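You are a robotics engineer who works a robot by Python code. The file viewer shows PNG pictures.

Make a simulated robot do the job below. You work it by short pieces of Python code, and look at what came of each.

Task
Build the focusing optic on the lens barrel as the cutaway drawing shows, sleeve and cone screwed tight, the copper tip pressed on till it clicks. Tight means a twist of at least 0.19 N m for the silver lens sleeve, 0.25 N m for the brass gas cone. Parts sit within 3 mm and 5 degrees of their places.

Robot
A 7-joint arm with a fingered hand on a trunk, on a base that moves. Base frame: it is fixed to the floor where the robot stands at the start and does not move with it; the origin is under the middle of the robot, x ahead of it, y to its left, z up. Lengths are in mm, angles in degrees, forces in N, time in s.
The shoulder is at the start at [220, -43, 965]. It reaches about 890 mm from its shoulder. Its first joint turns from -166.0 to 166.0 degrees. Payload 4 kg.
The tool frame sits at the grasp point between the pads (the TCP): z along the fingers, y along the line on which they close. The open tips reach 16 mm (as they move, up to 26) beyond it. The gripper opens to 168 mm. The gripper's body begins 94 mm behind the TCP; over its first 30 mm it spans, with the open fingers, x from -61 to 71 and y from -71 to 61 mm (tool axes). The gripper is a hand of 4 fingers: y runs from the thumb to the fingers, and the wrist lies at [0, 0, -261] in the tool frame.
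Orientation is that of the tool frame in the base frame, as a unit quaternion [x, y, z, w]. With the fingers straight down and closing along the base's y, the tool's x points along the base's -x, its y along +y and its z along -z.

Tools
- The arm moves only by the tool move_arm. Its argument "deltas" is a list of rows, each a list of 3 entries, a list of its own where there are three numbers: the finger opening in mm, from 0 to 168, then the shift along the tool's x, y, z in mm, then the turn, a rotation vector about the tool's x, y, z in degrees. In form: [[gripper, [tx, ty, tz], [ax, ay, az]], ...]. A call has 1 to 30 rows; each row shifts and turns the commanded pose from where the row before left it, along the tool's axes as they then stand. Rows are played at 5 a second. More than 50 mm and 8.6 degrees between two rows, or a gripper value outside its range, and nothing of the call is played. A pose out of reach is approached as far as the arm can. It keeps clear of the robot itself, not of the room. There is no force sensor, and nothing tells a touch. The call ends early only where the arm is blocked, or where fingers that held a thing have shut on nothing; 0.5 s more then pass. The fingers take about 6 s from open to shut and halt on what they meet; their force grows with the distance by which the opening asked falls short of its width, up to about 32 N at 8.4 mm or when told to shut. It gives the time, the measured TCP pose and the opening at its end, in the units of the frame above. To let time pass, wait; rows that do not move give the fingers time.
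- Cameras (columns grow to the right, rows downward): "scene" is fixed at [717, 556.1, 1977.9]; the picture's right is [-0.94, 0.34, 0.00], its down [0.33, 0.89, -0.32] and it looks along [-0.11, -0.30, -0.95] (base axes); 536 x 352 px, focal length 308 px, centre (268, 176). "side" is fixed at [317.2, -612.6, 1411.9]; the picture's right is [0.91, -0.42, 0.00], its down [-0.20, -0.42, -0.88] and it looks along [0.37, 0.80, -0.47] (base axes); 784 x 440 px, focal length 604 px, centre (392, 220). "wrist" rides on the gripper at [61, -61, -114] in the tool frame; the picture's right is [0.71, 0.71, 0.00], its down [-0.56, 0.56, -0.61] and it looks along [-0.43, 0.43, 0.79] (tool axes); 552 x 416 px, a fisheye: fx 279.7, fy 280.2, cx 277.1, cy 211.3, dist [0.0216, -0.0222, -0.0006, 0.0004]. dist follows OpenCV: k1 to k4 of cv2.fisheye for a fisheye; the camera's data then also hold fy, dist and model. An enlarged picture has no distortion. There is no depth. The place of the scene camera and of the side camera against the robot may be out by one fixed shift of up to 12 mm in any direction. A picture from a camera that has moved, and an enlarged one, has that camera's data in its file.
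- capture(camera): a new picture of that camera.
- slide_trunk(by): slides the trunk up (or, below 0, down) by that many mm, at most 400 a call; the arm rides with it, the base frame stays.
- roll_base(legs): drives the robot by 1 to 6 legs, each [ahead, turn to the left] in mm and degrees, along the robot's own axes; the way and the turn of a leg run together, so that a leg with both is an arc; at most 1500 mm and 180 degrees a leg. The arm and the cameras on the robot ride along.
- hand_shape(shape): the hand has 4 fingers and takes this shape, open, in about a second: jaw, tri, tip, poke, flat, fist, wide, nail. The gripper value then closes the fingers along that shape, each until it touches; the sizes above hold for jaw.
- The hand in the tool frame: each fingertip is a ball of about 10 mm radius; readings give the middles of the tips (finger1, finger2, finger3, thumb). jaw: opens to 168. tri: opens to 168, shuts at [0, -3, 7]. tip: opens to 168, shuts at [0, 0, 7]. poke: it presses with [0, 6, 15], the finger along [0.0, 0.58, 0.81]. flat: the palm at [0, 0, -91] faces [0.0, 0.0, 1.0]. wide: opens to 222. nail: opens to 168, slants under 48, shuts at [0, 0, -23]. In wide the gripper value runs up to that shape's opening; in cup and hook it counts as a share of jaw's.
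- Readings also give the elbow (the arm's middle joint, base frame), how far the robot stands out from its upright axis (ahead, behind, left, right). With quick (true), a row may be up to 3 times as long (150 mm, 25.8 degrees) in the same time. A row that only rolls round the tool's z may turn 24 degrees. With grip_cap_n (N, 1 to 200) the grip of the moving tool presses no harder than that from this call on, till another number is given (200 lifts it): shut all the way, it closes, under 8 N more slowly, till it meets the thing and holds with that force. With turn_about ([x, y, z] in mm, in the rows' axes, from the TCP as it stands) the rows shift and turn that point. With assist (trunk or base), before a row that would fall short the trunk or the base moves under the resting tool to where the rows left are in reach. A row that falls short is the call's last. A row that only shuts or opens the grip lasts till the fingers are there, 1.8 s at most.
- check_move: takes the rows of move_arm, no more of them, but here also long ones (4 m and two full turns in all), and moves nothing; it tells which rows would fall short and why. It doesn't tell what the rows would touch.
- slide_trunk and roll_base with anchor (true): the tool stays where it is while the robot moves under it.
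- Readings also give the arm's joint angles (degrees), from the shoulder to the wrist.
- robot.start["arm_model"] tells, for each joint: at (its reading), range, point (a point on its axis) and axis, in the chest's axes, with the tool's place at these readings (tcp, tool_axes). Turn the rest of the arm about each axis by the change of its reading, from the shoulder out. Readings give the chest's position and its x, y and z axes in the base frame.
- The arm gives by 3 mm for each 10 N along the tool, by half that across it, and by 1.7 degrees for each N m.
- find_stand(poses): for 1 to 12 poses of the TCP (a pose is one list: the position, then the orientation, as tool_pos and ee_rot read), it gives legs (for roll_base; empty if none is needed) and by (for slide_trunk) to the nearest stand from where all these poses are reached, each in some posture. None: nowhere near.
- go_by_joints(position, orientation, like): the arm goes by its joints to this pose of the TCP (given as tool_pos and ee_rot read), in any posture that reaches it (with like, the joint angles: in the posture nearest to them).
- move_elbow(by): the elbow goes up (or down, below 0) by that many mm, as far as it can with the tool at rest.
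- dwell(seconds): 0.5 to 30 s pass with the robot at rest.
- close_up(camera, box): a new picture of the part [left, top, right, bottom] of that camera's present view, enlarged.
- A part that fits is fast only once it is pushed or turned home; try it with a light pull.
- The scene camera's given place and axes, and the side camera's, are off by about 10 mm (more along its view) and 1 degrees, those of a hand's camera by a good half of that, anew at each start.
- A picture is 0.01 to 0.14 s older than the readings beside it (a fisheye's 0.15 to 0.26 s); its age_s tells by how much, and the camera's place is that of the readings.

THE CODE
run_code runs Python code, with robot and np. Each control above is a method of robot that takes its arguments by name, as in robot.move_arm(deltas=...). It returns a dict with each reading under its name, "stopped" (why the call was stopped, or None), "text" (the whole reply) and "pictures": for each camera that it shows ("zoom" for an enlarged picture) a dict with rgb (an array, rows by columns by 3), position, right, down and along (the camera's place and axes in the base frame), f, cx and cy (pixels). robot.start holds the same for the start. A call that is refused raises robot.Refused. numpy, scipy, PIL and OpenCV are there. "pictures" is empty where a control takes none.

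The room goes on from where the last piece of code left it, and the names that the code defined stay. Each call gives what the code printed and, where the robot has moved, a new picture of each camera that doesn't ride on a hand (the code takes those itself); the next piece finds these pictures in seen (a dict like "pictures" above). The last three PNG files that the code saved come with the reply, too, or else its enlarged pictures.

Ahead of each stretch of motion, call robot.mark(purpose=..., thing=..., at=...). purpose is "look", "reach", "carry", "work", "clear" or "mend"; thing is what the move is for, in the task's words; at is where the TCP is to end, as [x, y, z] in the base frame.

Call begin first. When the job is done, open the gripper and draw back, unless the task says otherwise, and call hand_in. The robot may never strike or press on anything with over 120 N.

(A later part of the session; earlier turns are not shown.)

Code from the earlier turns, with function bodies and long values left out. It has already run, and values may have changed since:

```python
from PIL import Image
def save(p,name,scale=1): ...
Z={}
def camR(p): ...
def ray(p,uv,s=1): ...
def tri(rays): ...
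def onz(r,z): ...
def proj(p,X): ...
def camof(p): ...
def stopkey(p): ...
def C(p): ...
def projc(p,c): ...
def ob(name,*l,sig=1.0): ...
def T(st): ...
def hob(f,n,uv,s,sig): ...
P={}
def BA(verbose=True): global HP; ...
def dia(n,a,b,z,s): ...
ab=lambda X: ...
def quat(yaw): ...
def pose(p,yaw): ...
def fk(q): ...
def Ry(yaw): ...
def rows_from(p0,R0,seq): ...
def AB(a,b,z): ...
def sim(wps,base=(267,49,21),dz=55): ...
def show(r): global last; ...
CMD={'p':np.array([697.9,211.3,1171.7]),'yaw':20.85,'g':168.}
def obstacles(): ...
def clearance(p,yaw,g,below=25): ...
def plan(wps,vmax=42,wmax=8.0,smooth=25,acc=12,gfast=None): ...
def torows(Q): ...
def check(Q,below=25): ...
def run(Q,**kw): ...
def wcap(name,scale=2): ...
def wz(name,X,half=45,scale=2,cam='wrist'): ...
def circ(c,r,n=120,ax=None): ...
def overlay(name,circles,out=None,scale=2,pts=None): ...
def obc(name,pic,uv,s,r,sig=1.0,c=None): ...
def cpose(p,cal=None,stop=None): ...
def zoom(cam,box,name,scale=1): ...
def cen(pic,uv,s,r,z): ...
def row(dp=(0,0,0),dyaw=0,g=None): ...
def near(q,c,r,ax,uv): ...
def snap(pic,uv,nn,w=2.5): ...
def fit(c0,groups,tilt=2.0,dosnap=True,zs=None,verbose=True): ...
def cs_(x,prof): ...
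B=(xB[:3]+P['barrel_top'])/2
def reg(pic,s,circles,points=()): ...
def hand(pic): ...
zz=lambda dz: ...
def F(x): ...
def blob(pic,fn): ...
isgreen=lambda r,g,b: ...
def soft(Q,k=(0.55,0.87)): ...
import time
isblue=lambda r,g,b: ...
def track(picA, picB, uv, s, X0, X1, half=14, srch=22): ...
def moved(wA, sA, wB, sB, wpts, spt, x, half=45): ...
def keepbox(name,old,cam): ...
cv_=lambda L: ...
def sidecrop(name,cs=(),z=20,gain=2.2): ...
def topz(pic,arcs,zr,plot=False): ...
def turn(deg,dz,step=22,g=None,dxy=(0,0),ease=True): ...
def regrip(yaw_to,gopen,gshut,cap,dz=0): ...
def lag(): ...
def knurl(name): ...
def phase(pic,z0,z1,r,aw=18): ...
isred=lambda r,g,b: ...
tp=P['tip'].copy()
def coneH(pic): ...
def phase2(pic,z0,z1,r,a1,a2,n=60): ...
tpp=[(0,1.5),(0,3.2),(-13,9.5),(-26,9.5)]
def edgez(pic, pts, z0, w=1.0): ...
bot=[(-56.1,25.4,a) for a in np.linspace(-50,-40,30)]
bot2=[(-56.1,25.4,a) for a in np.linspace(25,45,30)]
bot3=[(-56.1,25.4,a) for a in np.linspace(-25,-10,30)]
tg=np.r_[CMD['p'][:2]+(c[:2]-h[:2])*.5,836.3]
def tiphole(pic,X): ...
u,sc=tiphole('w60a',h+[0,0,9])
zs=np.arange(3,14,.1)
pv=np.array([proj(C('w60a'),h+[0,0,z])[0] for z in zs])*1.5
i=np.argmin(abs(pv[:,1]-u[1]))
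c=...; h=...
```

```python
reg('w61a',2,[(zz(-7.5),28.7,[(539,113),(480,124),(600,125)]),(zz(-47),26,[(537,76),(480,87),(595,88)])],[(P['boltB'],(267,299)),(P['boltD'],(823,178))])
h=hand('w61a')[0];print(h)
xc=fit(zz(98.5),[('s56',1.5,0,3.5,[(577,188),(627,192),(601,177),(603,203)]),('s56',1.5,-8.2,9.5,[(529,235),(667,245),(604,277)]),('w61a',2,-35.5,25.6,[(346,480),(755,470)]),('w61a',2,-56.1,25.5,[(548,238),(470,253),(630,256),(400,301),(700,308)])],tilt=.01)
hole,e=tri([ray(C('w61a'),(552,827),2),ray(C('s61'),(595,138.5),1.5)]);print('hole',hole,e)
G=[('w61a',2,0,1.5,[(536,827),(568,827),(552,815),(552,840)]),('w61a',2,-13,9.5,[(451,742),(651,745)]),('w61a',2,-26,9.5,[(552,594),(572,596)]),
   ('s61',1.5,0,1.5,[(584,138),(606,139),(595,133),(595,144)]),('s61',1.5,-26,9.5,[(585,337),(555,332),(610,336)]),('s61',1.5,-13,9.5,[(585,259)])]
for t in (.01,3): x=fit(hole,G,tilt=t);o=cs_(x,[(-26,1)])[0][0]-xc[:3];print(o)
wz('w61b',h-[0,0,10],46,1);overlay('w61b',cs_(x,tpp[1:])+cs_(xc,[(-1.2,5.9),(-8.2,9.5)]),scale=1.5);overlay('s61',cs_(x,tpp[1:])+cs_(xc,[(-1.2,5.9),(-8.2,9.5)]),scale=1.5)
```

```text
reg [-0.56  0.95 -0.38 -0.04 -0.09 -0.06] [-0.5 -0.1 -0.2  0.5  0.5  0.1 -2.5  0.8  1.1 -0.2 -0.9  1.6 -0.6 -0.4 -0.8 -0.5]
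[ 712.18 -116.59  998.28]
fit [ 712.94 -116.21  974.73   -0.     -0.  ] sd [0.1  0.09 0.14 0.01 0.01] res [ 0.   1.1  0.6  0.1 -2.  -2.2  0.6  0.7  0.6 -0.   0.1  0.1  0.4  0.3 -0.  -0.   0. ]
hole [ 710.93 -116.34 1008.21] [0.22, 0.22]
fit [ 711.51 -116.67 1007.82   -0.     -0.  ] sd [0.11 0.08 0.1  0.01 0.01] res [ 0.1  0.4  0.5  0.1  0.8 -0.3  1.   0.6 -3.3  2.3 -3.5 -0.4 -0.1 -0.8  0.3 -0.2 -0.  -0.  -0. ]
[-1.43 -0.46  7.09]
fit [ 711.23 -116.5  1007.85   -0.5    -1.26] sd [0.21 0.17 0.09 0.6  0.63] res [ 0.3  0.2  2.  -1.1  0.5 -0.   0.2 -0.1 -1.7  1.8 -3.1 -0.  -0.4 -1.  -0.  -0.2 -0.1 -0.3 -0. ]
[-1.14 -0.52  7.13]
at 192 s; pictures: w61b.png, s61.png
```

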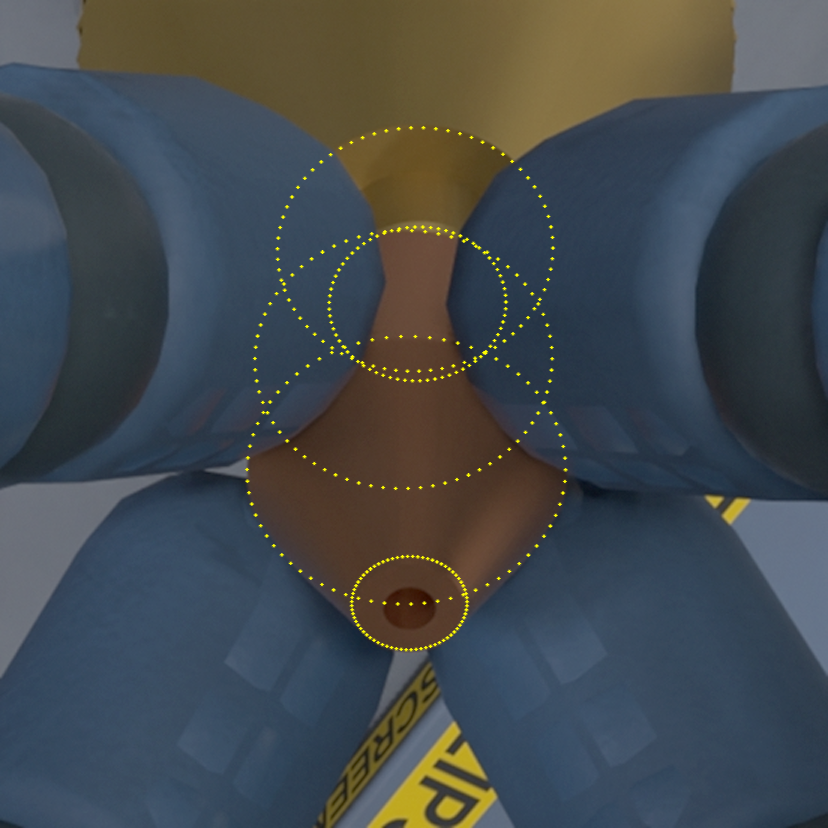

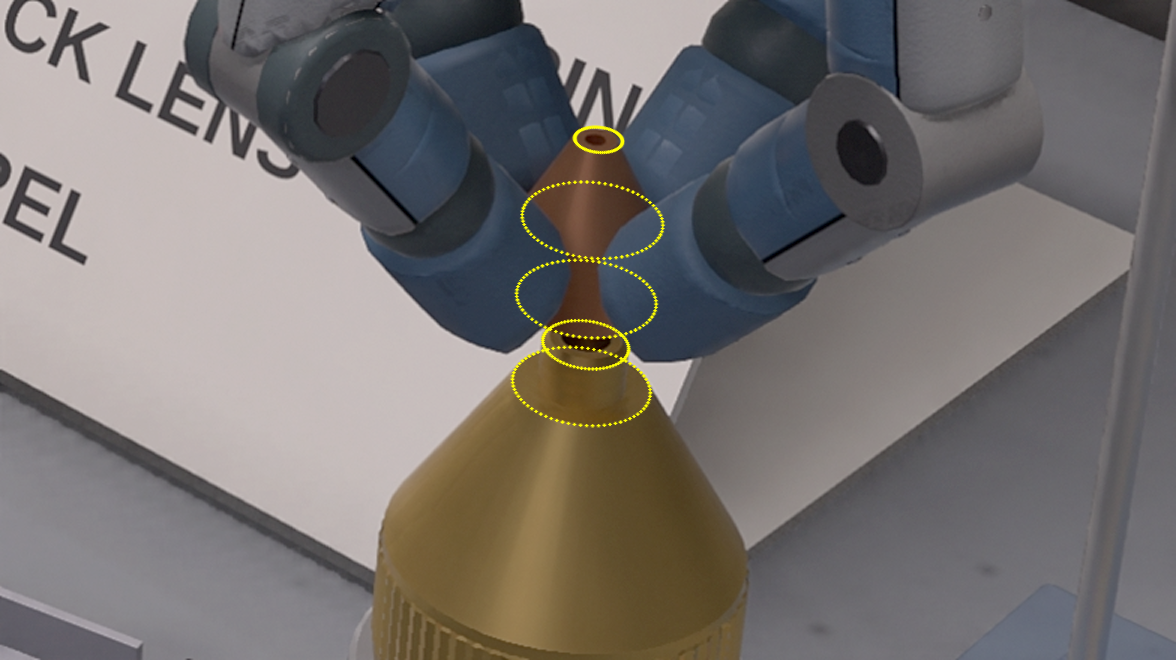

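```python
bot0=np.array([-1.35,-.45,7.1])
run([row((.9,.3,-2.5)),row((1.2,.4,-4.8))]);time.sleep(.3)
wz('w62a',zz(85),90,1);wz('s62',zz(100),65,1,'side')
d=moved('w61a','s61','w62a','s62',[(P['boltB'],(267,299)),(P['boltD'],(823,178))],(590,235),hole-[0,0,15],40);o=bot0+d;print(o)
def tipz(pic,guess):
    u,sc=track('s61',pic,(595,140),1.5,hole,zz(guess),9,22);u=u-[0,1.5];zs=np.arange(112,135,.02);pv=proj(C(pic),np.c_[np.tile(xc[:2],(len(zs),1)),B[2]+zs])*1.5;i=np.argmin(abs(pv[:,1]-u[1]))
    print('  tip top',round(zs[i],2),'(seated ~116.5) lateral mm',round((u[0]-pv[i,0])/7.4,2),'score',round(float(sc),2));return zs[i]
if np.linalg.norm(o[:2])<1.5:
    dx,dy=-o[0]*.7,-o[1]*.7;D=o[2]+8.2
    robot.mark(purpose='work',thing='copper tip',at=F(zz(107)))
    run([row((dx,dy,-1.2)),row((dx,dy,-3.2)),row((dx,dy,-5.5)),row((dx,dy,-8)),row((dx,dy,-D))]);time.sleep(.3)
    wz('w63a',zz(100),50,1);sidecrop('s63',[],100);tipz('s63',118)
```

```text
t 192.9 stopped None pos [712.8, -114.9, 993.1] yaw,ry,rx [-82.87   0.08  -0.09] w 27.8
  tips [[16.0, 0.2, 2.5], [-0.1, 15.0, 2.6], [-15.8, -0.1, 3.5], [-0.4, -17.1, 4.0]] q [73.7, -42.3, -2.8, 122.1, 0.3, 60.8, -18.1] base [272.5, 46.3, 20.8] chest [271.4, 49.9, 1098.2]
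  cmd {'p': array([ 714.7, -115.5,  993.7]), 'yaw': np.float64(-83.0), 'g': np.float64(8.0)} meas-cmd [-1.9  0.6 -0.6]
 w [265.35 279.75] 0.9876876
 w [833.36 155.83] 0.9746353
 s [596.57 257.97] 0.99584776
 moved [ 1.41 -0.19 -4.05] res [ 0.48  0.21 -0.4   0.53  0.26 -0.  ]
[ 0.06 -0.64  3.05]
t 194.2 stopped None pos [713.2, -115.5, 987.2] yaw,ry,rx [-83.03   0.15  -0.17] w 28.1
  tips [[16.0, 0.2, 2.5], [-0.1, 15.0, 2.6], [-15.8, -0.1, 3.5], [-0.4, -17.1, 4.0]] q [73.6, -42.3, -2.2, 123.0, 0.4, 59.3, -18.0] base [272.5, 46.3, 20.8] chest [272.4, 50.1, 1100.5]
  cmd {'p': array([ 714.66, -115.05,  982.45]), 'yaw': np.float64(-83.0), 'g': np.float64(8.0)} meas-cmd [-1.46 -0.45  4.75]
  tip top 121.58 (seated ~116.5) lateral mm -0.98 score 0.83
at 194 s; pictures: scene, side, s62.png, w63a.png, s63.png
```

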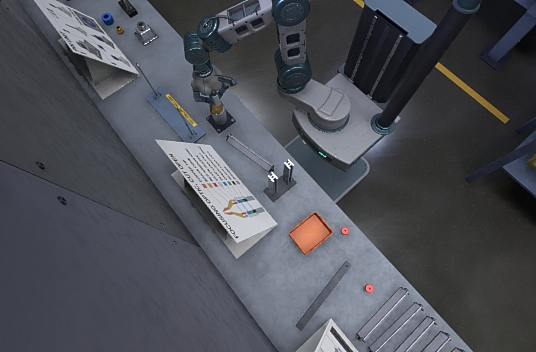

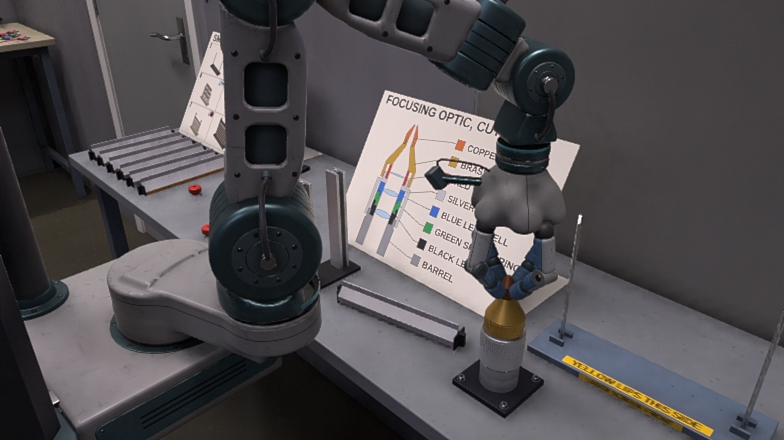

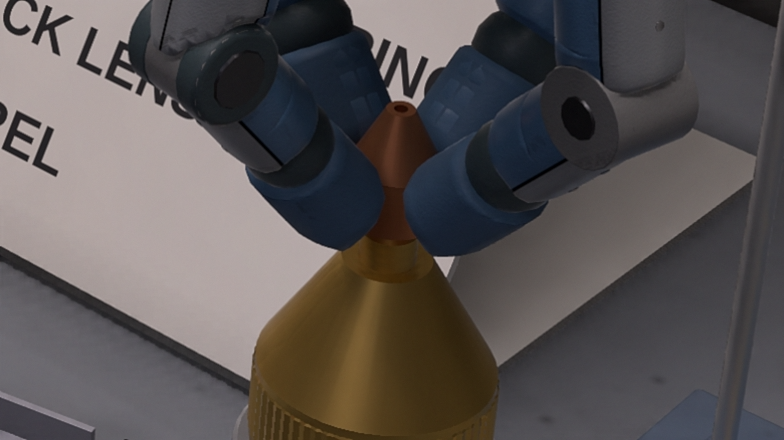

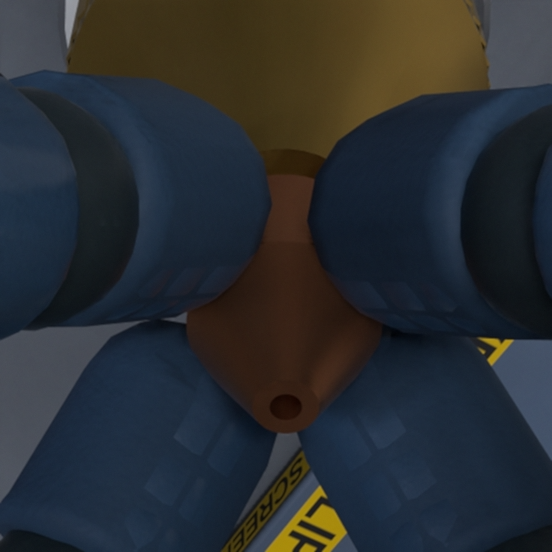

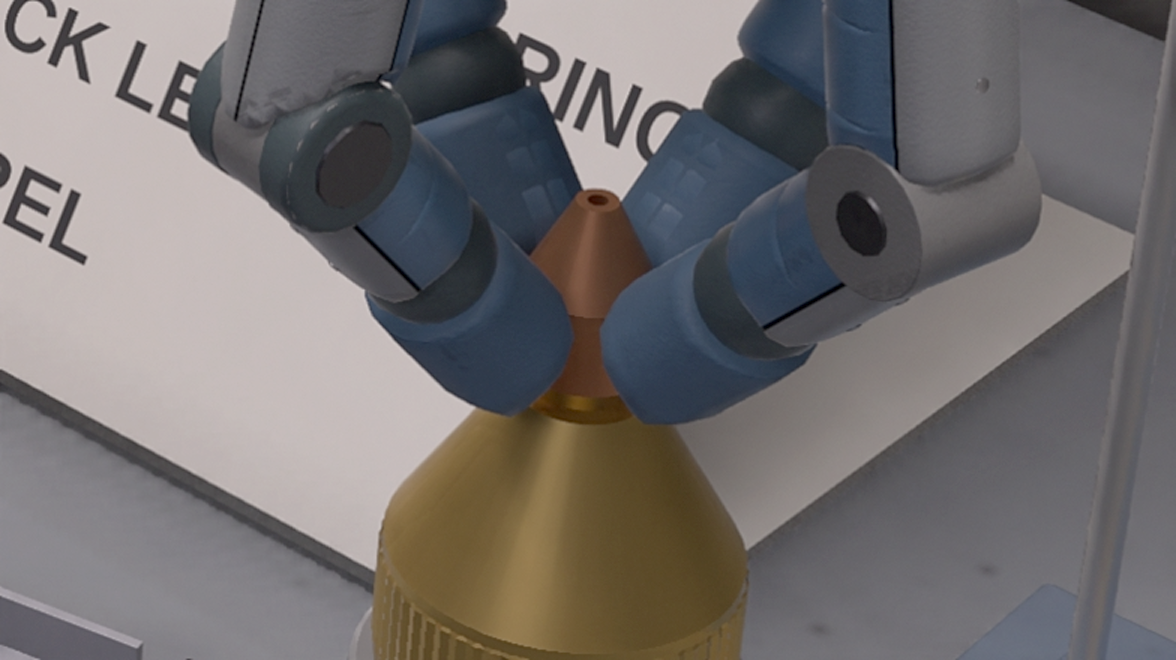

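```python
run([row((.4,-.3,-1.2)),row((.4,-.3,-2.5)),row((.4,-.3,-3.8)),row((.4,-.3,-5))],grip_cap_n=24);time.sleep(.3)
wz('w64a',zz(100),50,1);sidecrop('s64',[],100);tipz('s64',118)
```

```text
t 195.2 stopped None pos [713.3, -116.5, 981.5] yaw,ry,rx [-82.94  -0.01  -0.16] w 28.2
  tips [[15.3, -0.8, 2.8], [-0.1, 15.0, 2.6], [-15.8, -0.1, 3.5], [-0.1, -16.9, 3.2]] q [73.7, -42.2, -1.7, 123.5, 0.3, 58.3, -18.1] base [272.5, 46.3, 20.8] chest [272.6, 50.2, 1100.3]
  cmd {'p': array([ 715.06, -115.35,  977.45]), 'yaw': np.float64(-83.0), 'g': np.float64(8.0)} meas-cmd [-1.76 -1.15  4.05]
  tip top 117.04 (seated ~116.5) lateral mm -0.79 score 0.83
at 195 s; pictures: scene, side, w64a.png, s64.png
```

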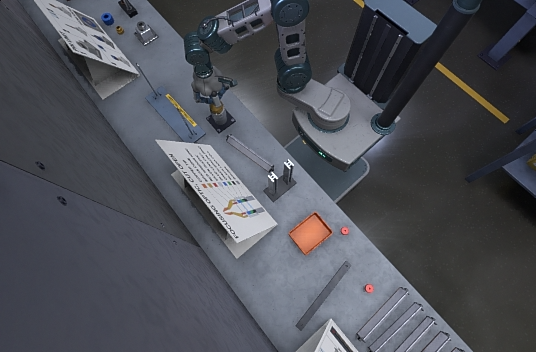

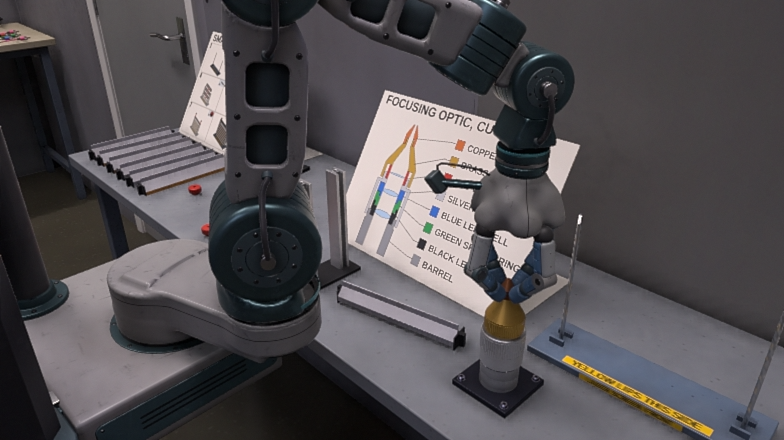

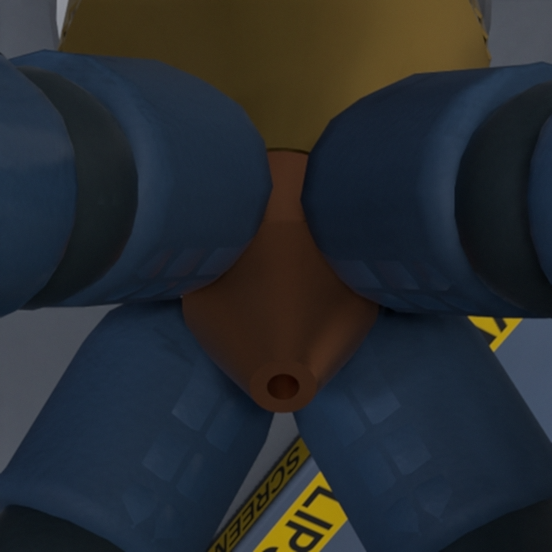

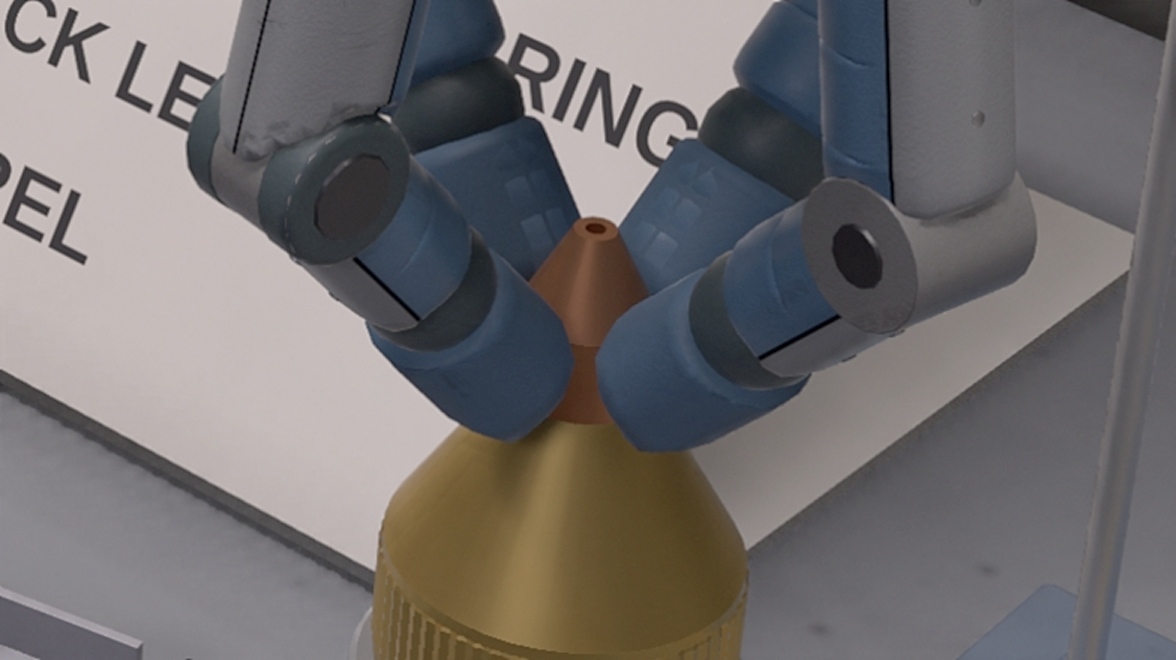

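```python
run([row((.2,-.1,-1.7)),row((.3,-.2,-3.4)),row((.3,-.2,-5))]);time.sleep(.3)
wz('w65a',zz(100),50,1);sidecrop('s65',[],100);tipz('s65',117)
```

```text
t 196.1 stopped None pos [715.0, -115.5, 981.1] yaw,ry,rx [-82.94  -0.1   -0.24] w 29.0
  tips [[15.3, -0.8, 2.8], [0.3, 14.2, 1.5], [-15.6, 0.1, 1.4], [-0.1, -16.9, 3.2]] q [73.6, -42.1, -1.4, 123.4, 0.3, 58.0, -18.1] base [272.5, 46.3, 20.8] chest [271.1, 50.1, 1098.6]
  cmd {'p': array([ 715.36, -115.55,  972.45]), 'yaw': np.float64(-83.0), 'g': np.float64(8.0)} meas-cmd [-0.36  0.05  8.65]
  tip top 116.8 (seated ~116.5) lateral mm -0.68 score 0.82
at 196 s; pictures: scene, side, w65a.png, s65.png
```

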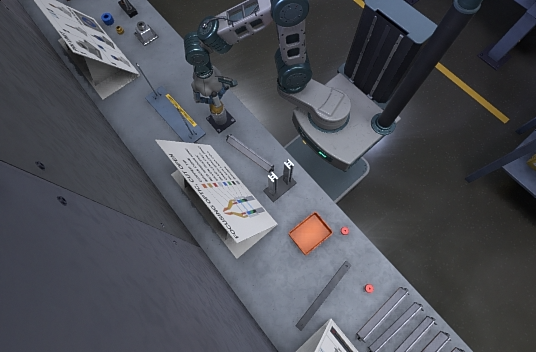

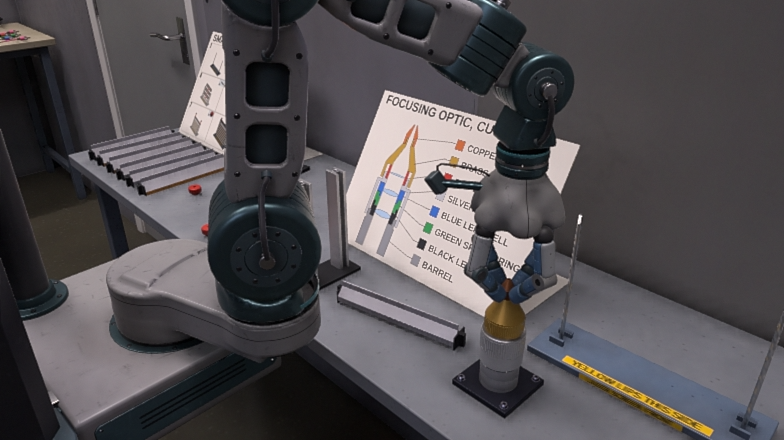

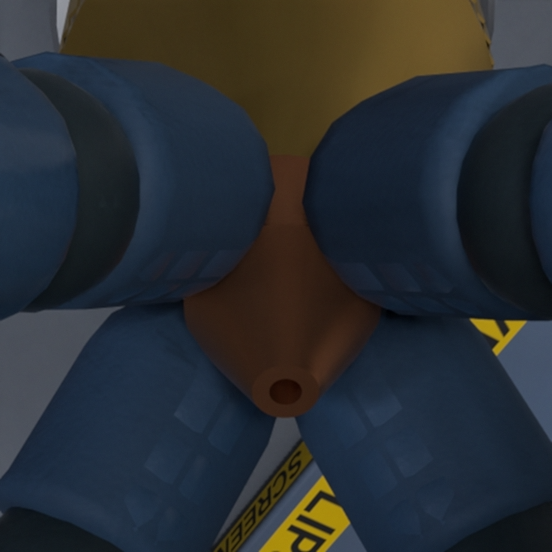

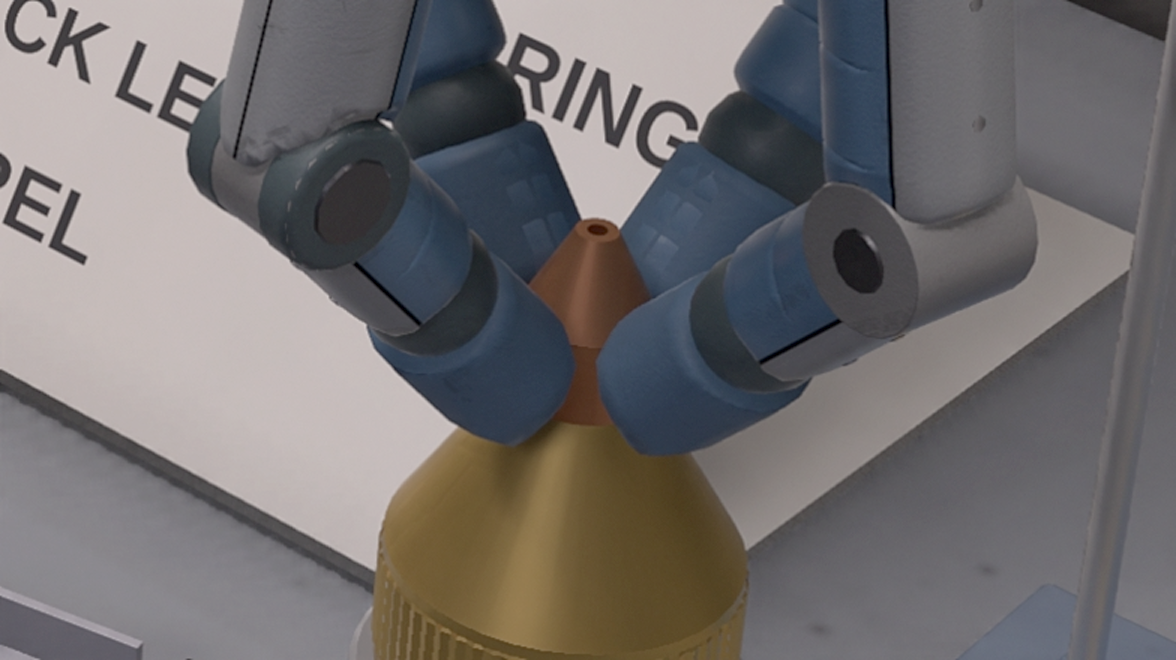

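```python
run([row((-.3,0,4)),row((-.5,0,8)),row((-.5,0,11)),row((-.5,0,12.6))]);time.sleep(.3)
wz('w66a',zz(100),50,1);sidecrop('s66',[],100);tipz('s66',117)
```

```text
t 197.0 stopped None pos [713.1, -115.0, 980.8] yaw,ry,rx [-82.78   0.32  -0.02] w 29.2
  tips [[15.3, -0.8, 2.8], [0.3, 14.5, 3.0], [-15.2, 0.0, 1.8], [-0.1, -16.9, 3.2]] q [73.5, -41.9, -1.7, 123.3, 0.2, 58.8, -18.2] base [272.5, 46.3, 20.8] chest [273.3, 50.0, 1099.1]
  cmd {'p': array([ 714.86, -115.55,  985.05]), 'yaw': np.float64(-83.0), 'g': np.float64(8.0)} meas-cmd [-1.76  0.55 -4.25]
  tip top 116.84 (seated ~116.5) lateral mm -0.45 score 0.83
at 197 s; pictures: scene, side, w66a.png, s66.png
```

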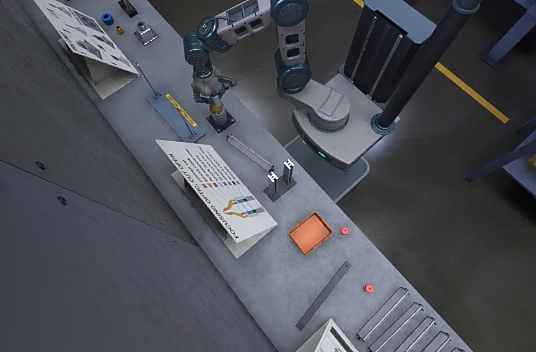

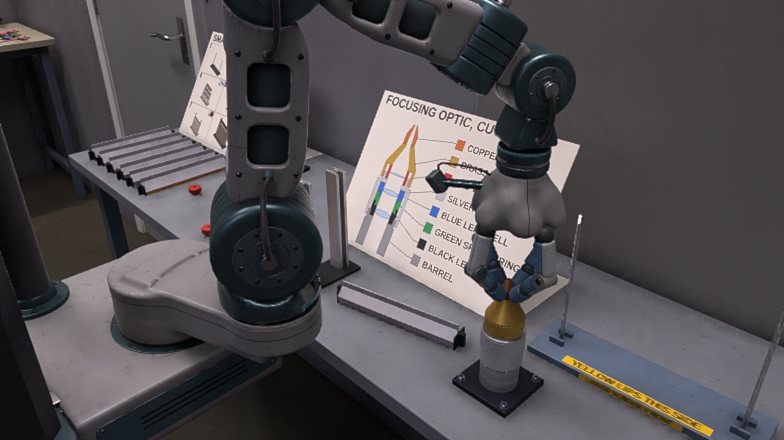

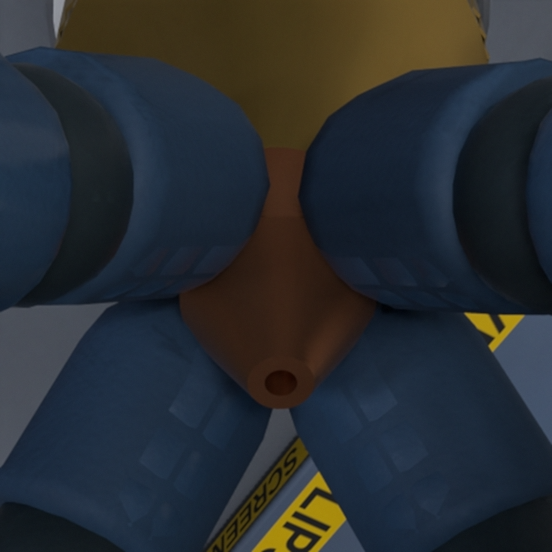

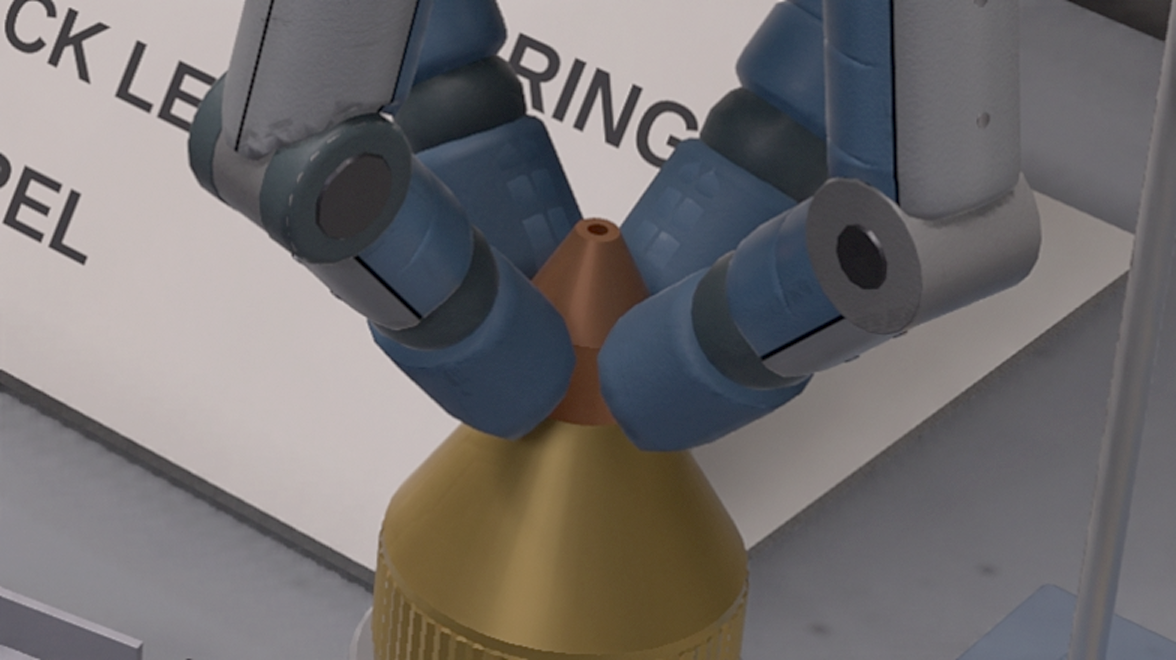

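```python
robot.mark(purpose='clear',thing='copper tip',at=[665,-125,1125])
Q=[row((0,0,-2.5)),row((0,0,-2.5),g=56),row((0,0,5),g=60),row((0,0,24),g=66),row((0,0,52),g=72),row((-8,-2,84),g=78),row((-24,-5,112),g=84),row((-41,-8,132),g=90),row((-50,-10,140),g=95)]
run(Q,grip_cap_n=200);time.sleep(.3)
wz('fin',zz(35),125,1.5,'side')
sidecrop('s67',[],100);tipz('s67',117)
sidecrop('s68',[],55);print([edgez('s68',p,98.6) for p in (bot,bot2,bot3)],'cone',phase2('s68',47,58,25.7,-48,-24),'sleeve',phase2('s68',26,33,29,-18,18))
ims=[]
for cam in ('scene','side'):
    a=np.asarray(Z[cam+'0']['rgb']).astype(float);b=np.asarray(robot.capture(camera=cam)['pictures'][cam]['rgb']).astype(float)
    b*=np.median(a/(b+1e-3));ims.append(np.clip(np.abs(a-b)*3,0,255).astype(np.uint8))
D=np.zeros((440,536+784,3),np.uint8);D[:352,:536]=ims[0];D[:,536:]=ims[1]
overlay('s67',[],scale=1.5);save(Z['fin'],'fin.png',1.5);Image.fromarray(D).save('diff.png')
```

```text
t 200.1 stopped None pos [664.2, -124.3, 1124.7] yaw,ry,rx [-82.94   0.    -0.  ] w 93.9
  tips [[56.4, 0.6, 7.4], [-0.1, 55.6, 6.9], [-55.8, 0.0, 7.1], [-0.4, -57.0, 6.9]] q [76.4, -43.0, -16.2, 108.5, 3.1, 87.8, -22.8] base [272.5, 46.3, 20.8] chest [273.3, 50.1, 1099.3]
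  cmd {'p': array([ 664.86, -125.55, 1125.05]), 'yaw': np.float64(-83.0), 'g': np.float64(95.0)} meas-cmd [-0.66  1.25 -0.35]
  tip top 116.94 (seated ~116.5) lateral mm -0.13 score 0.8
[98.159, 97.909, 98.095] cone -2.67 sleeve 0.35
at 200 s; pictures: scene, side, s67.png, fin.png, diff.png
```

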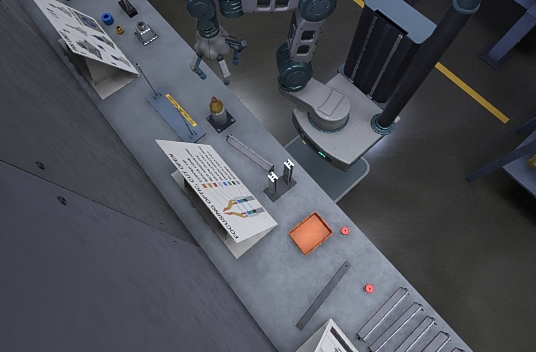

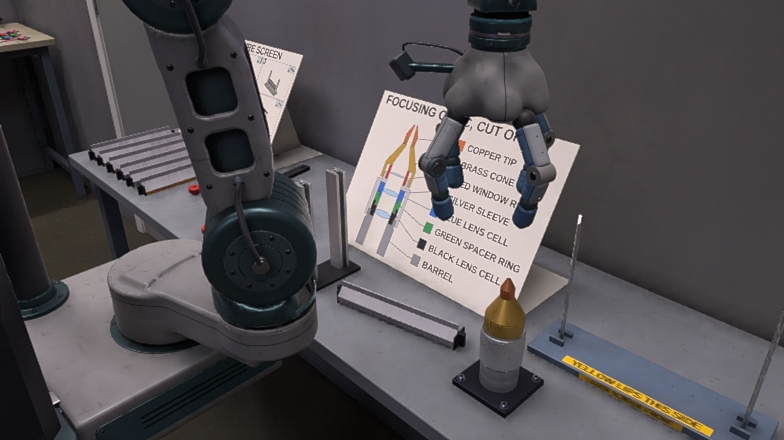

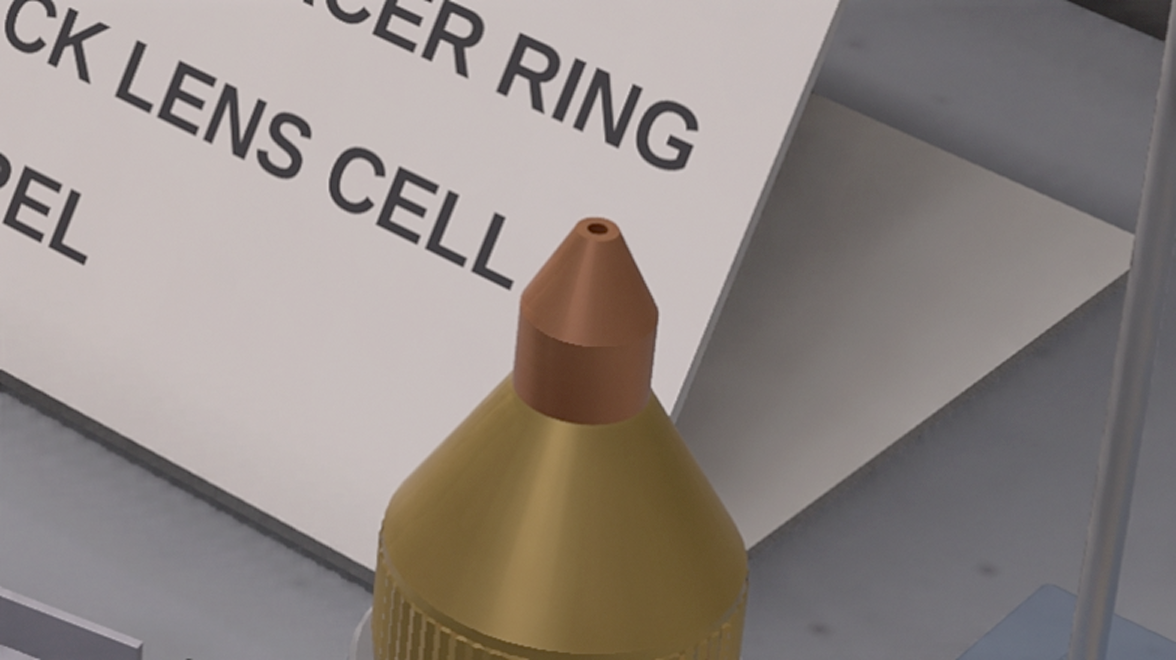

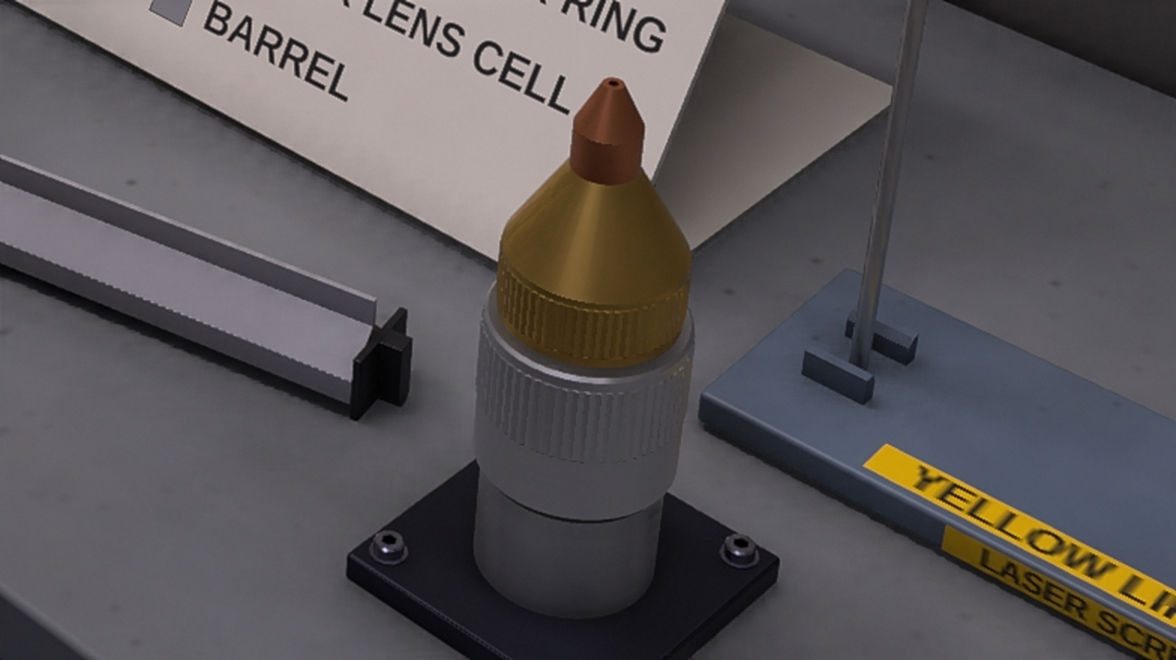

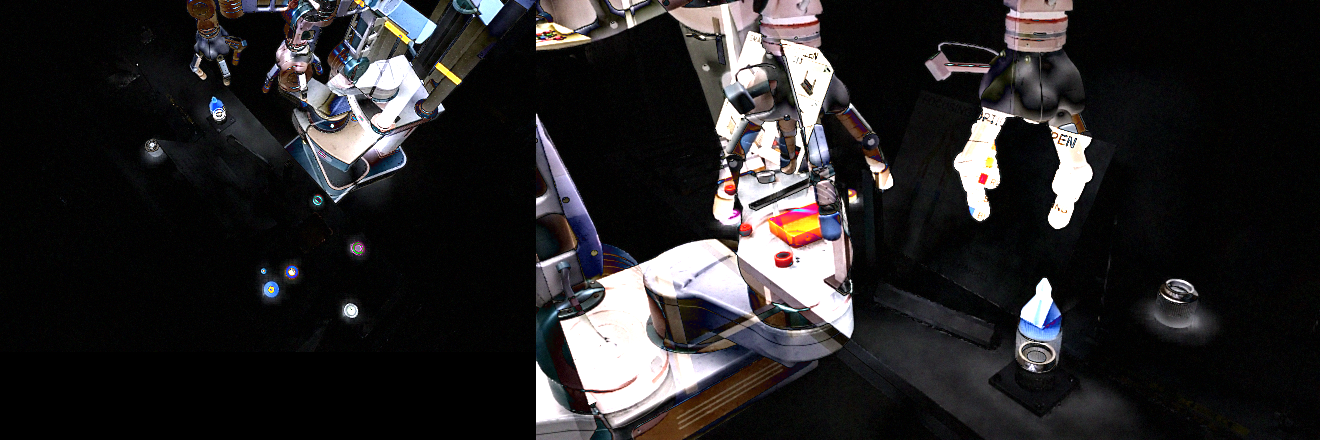

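Request:
hand_in()

```text
Handed in.
```

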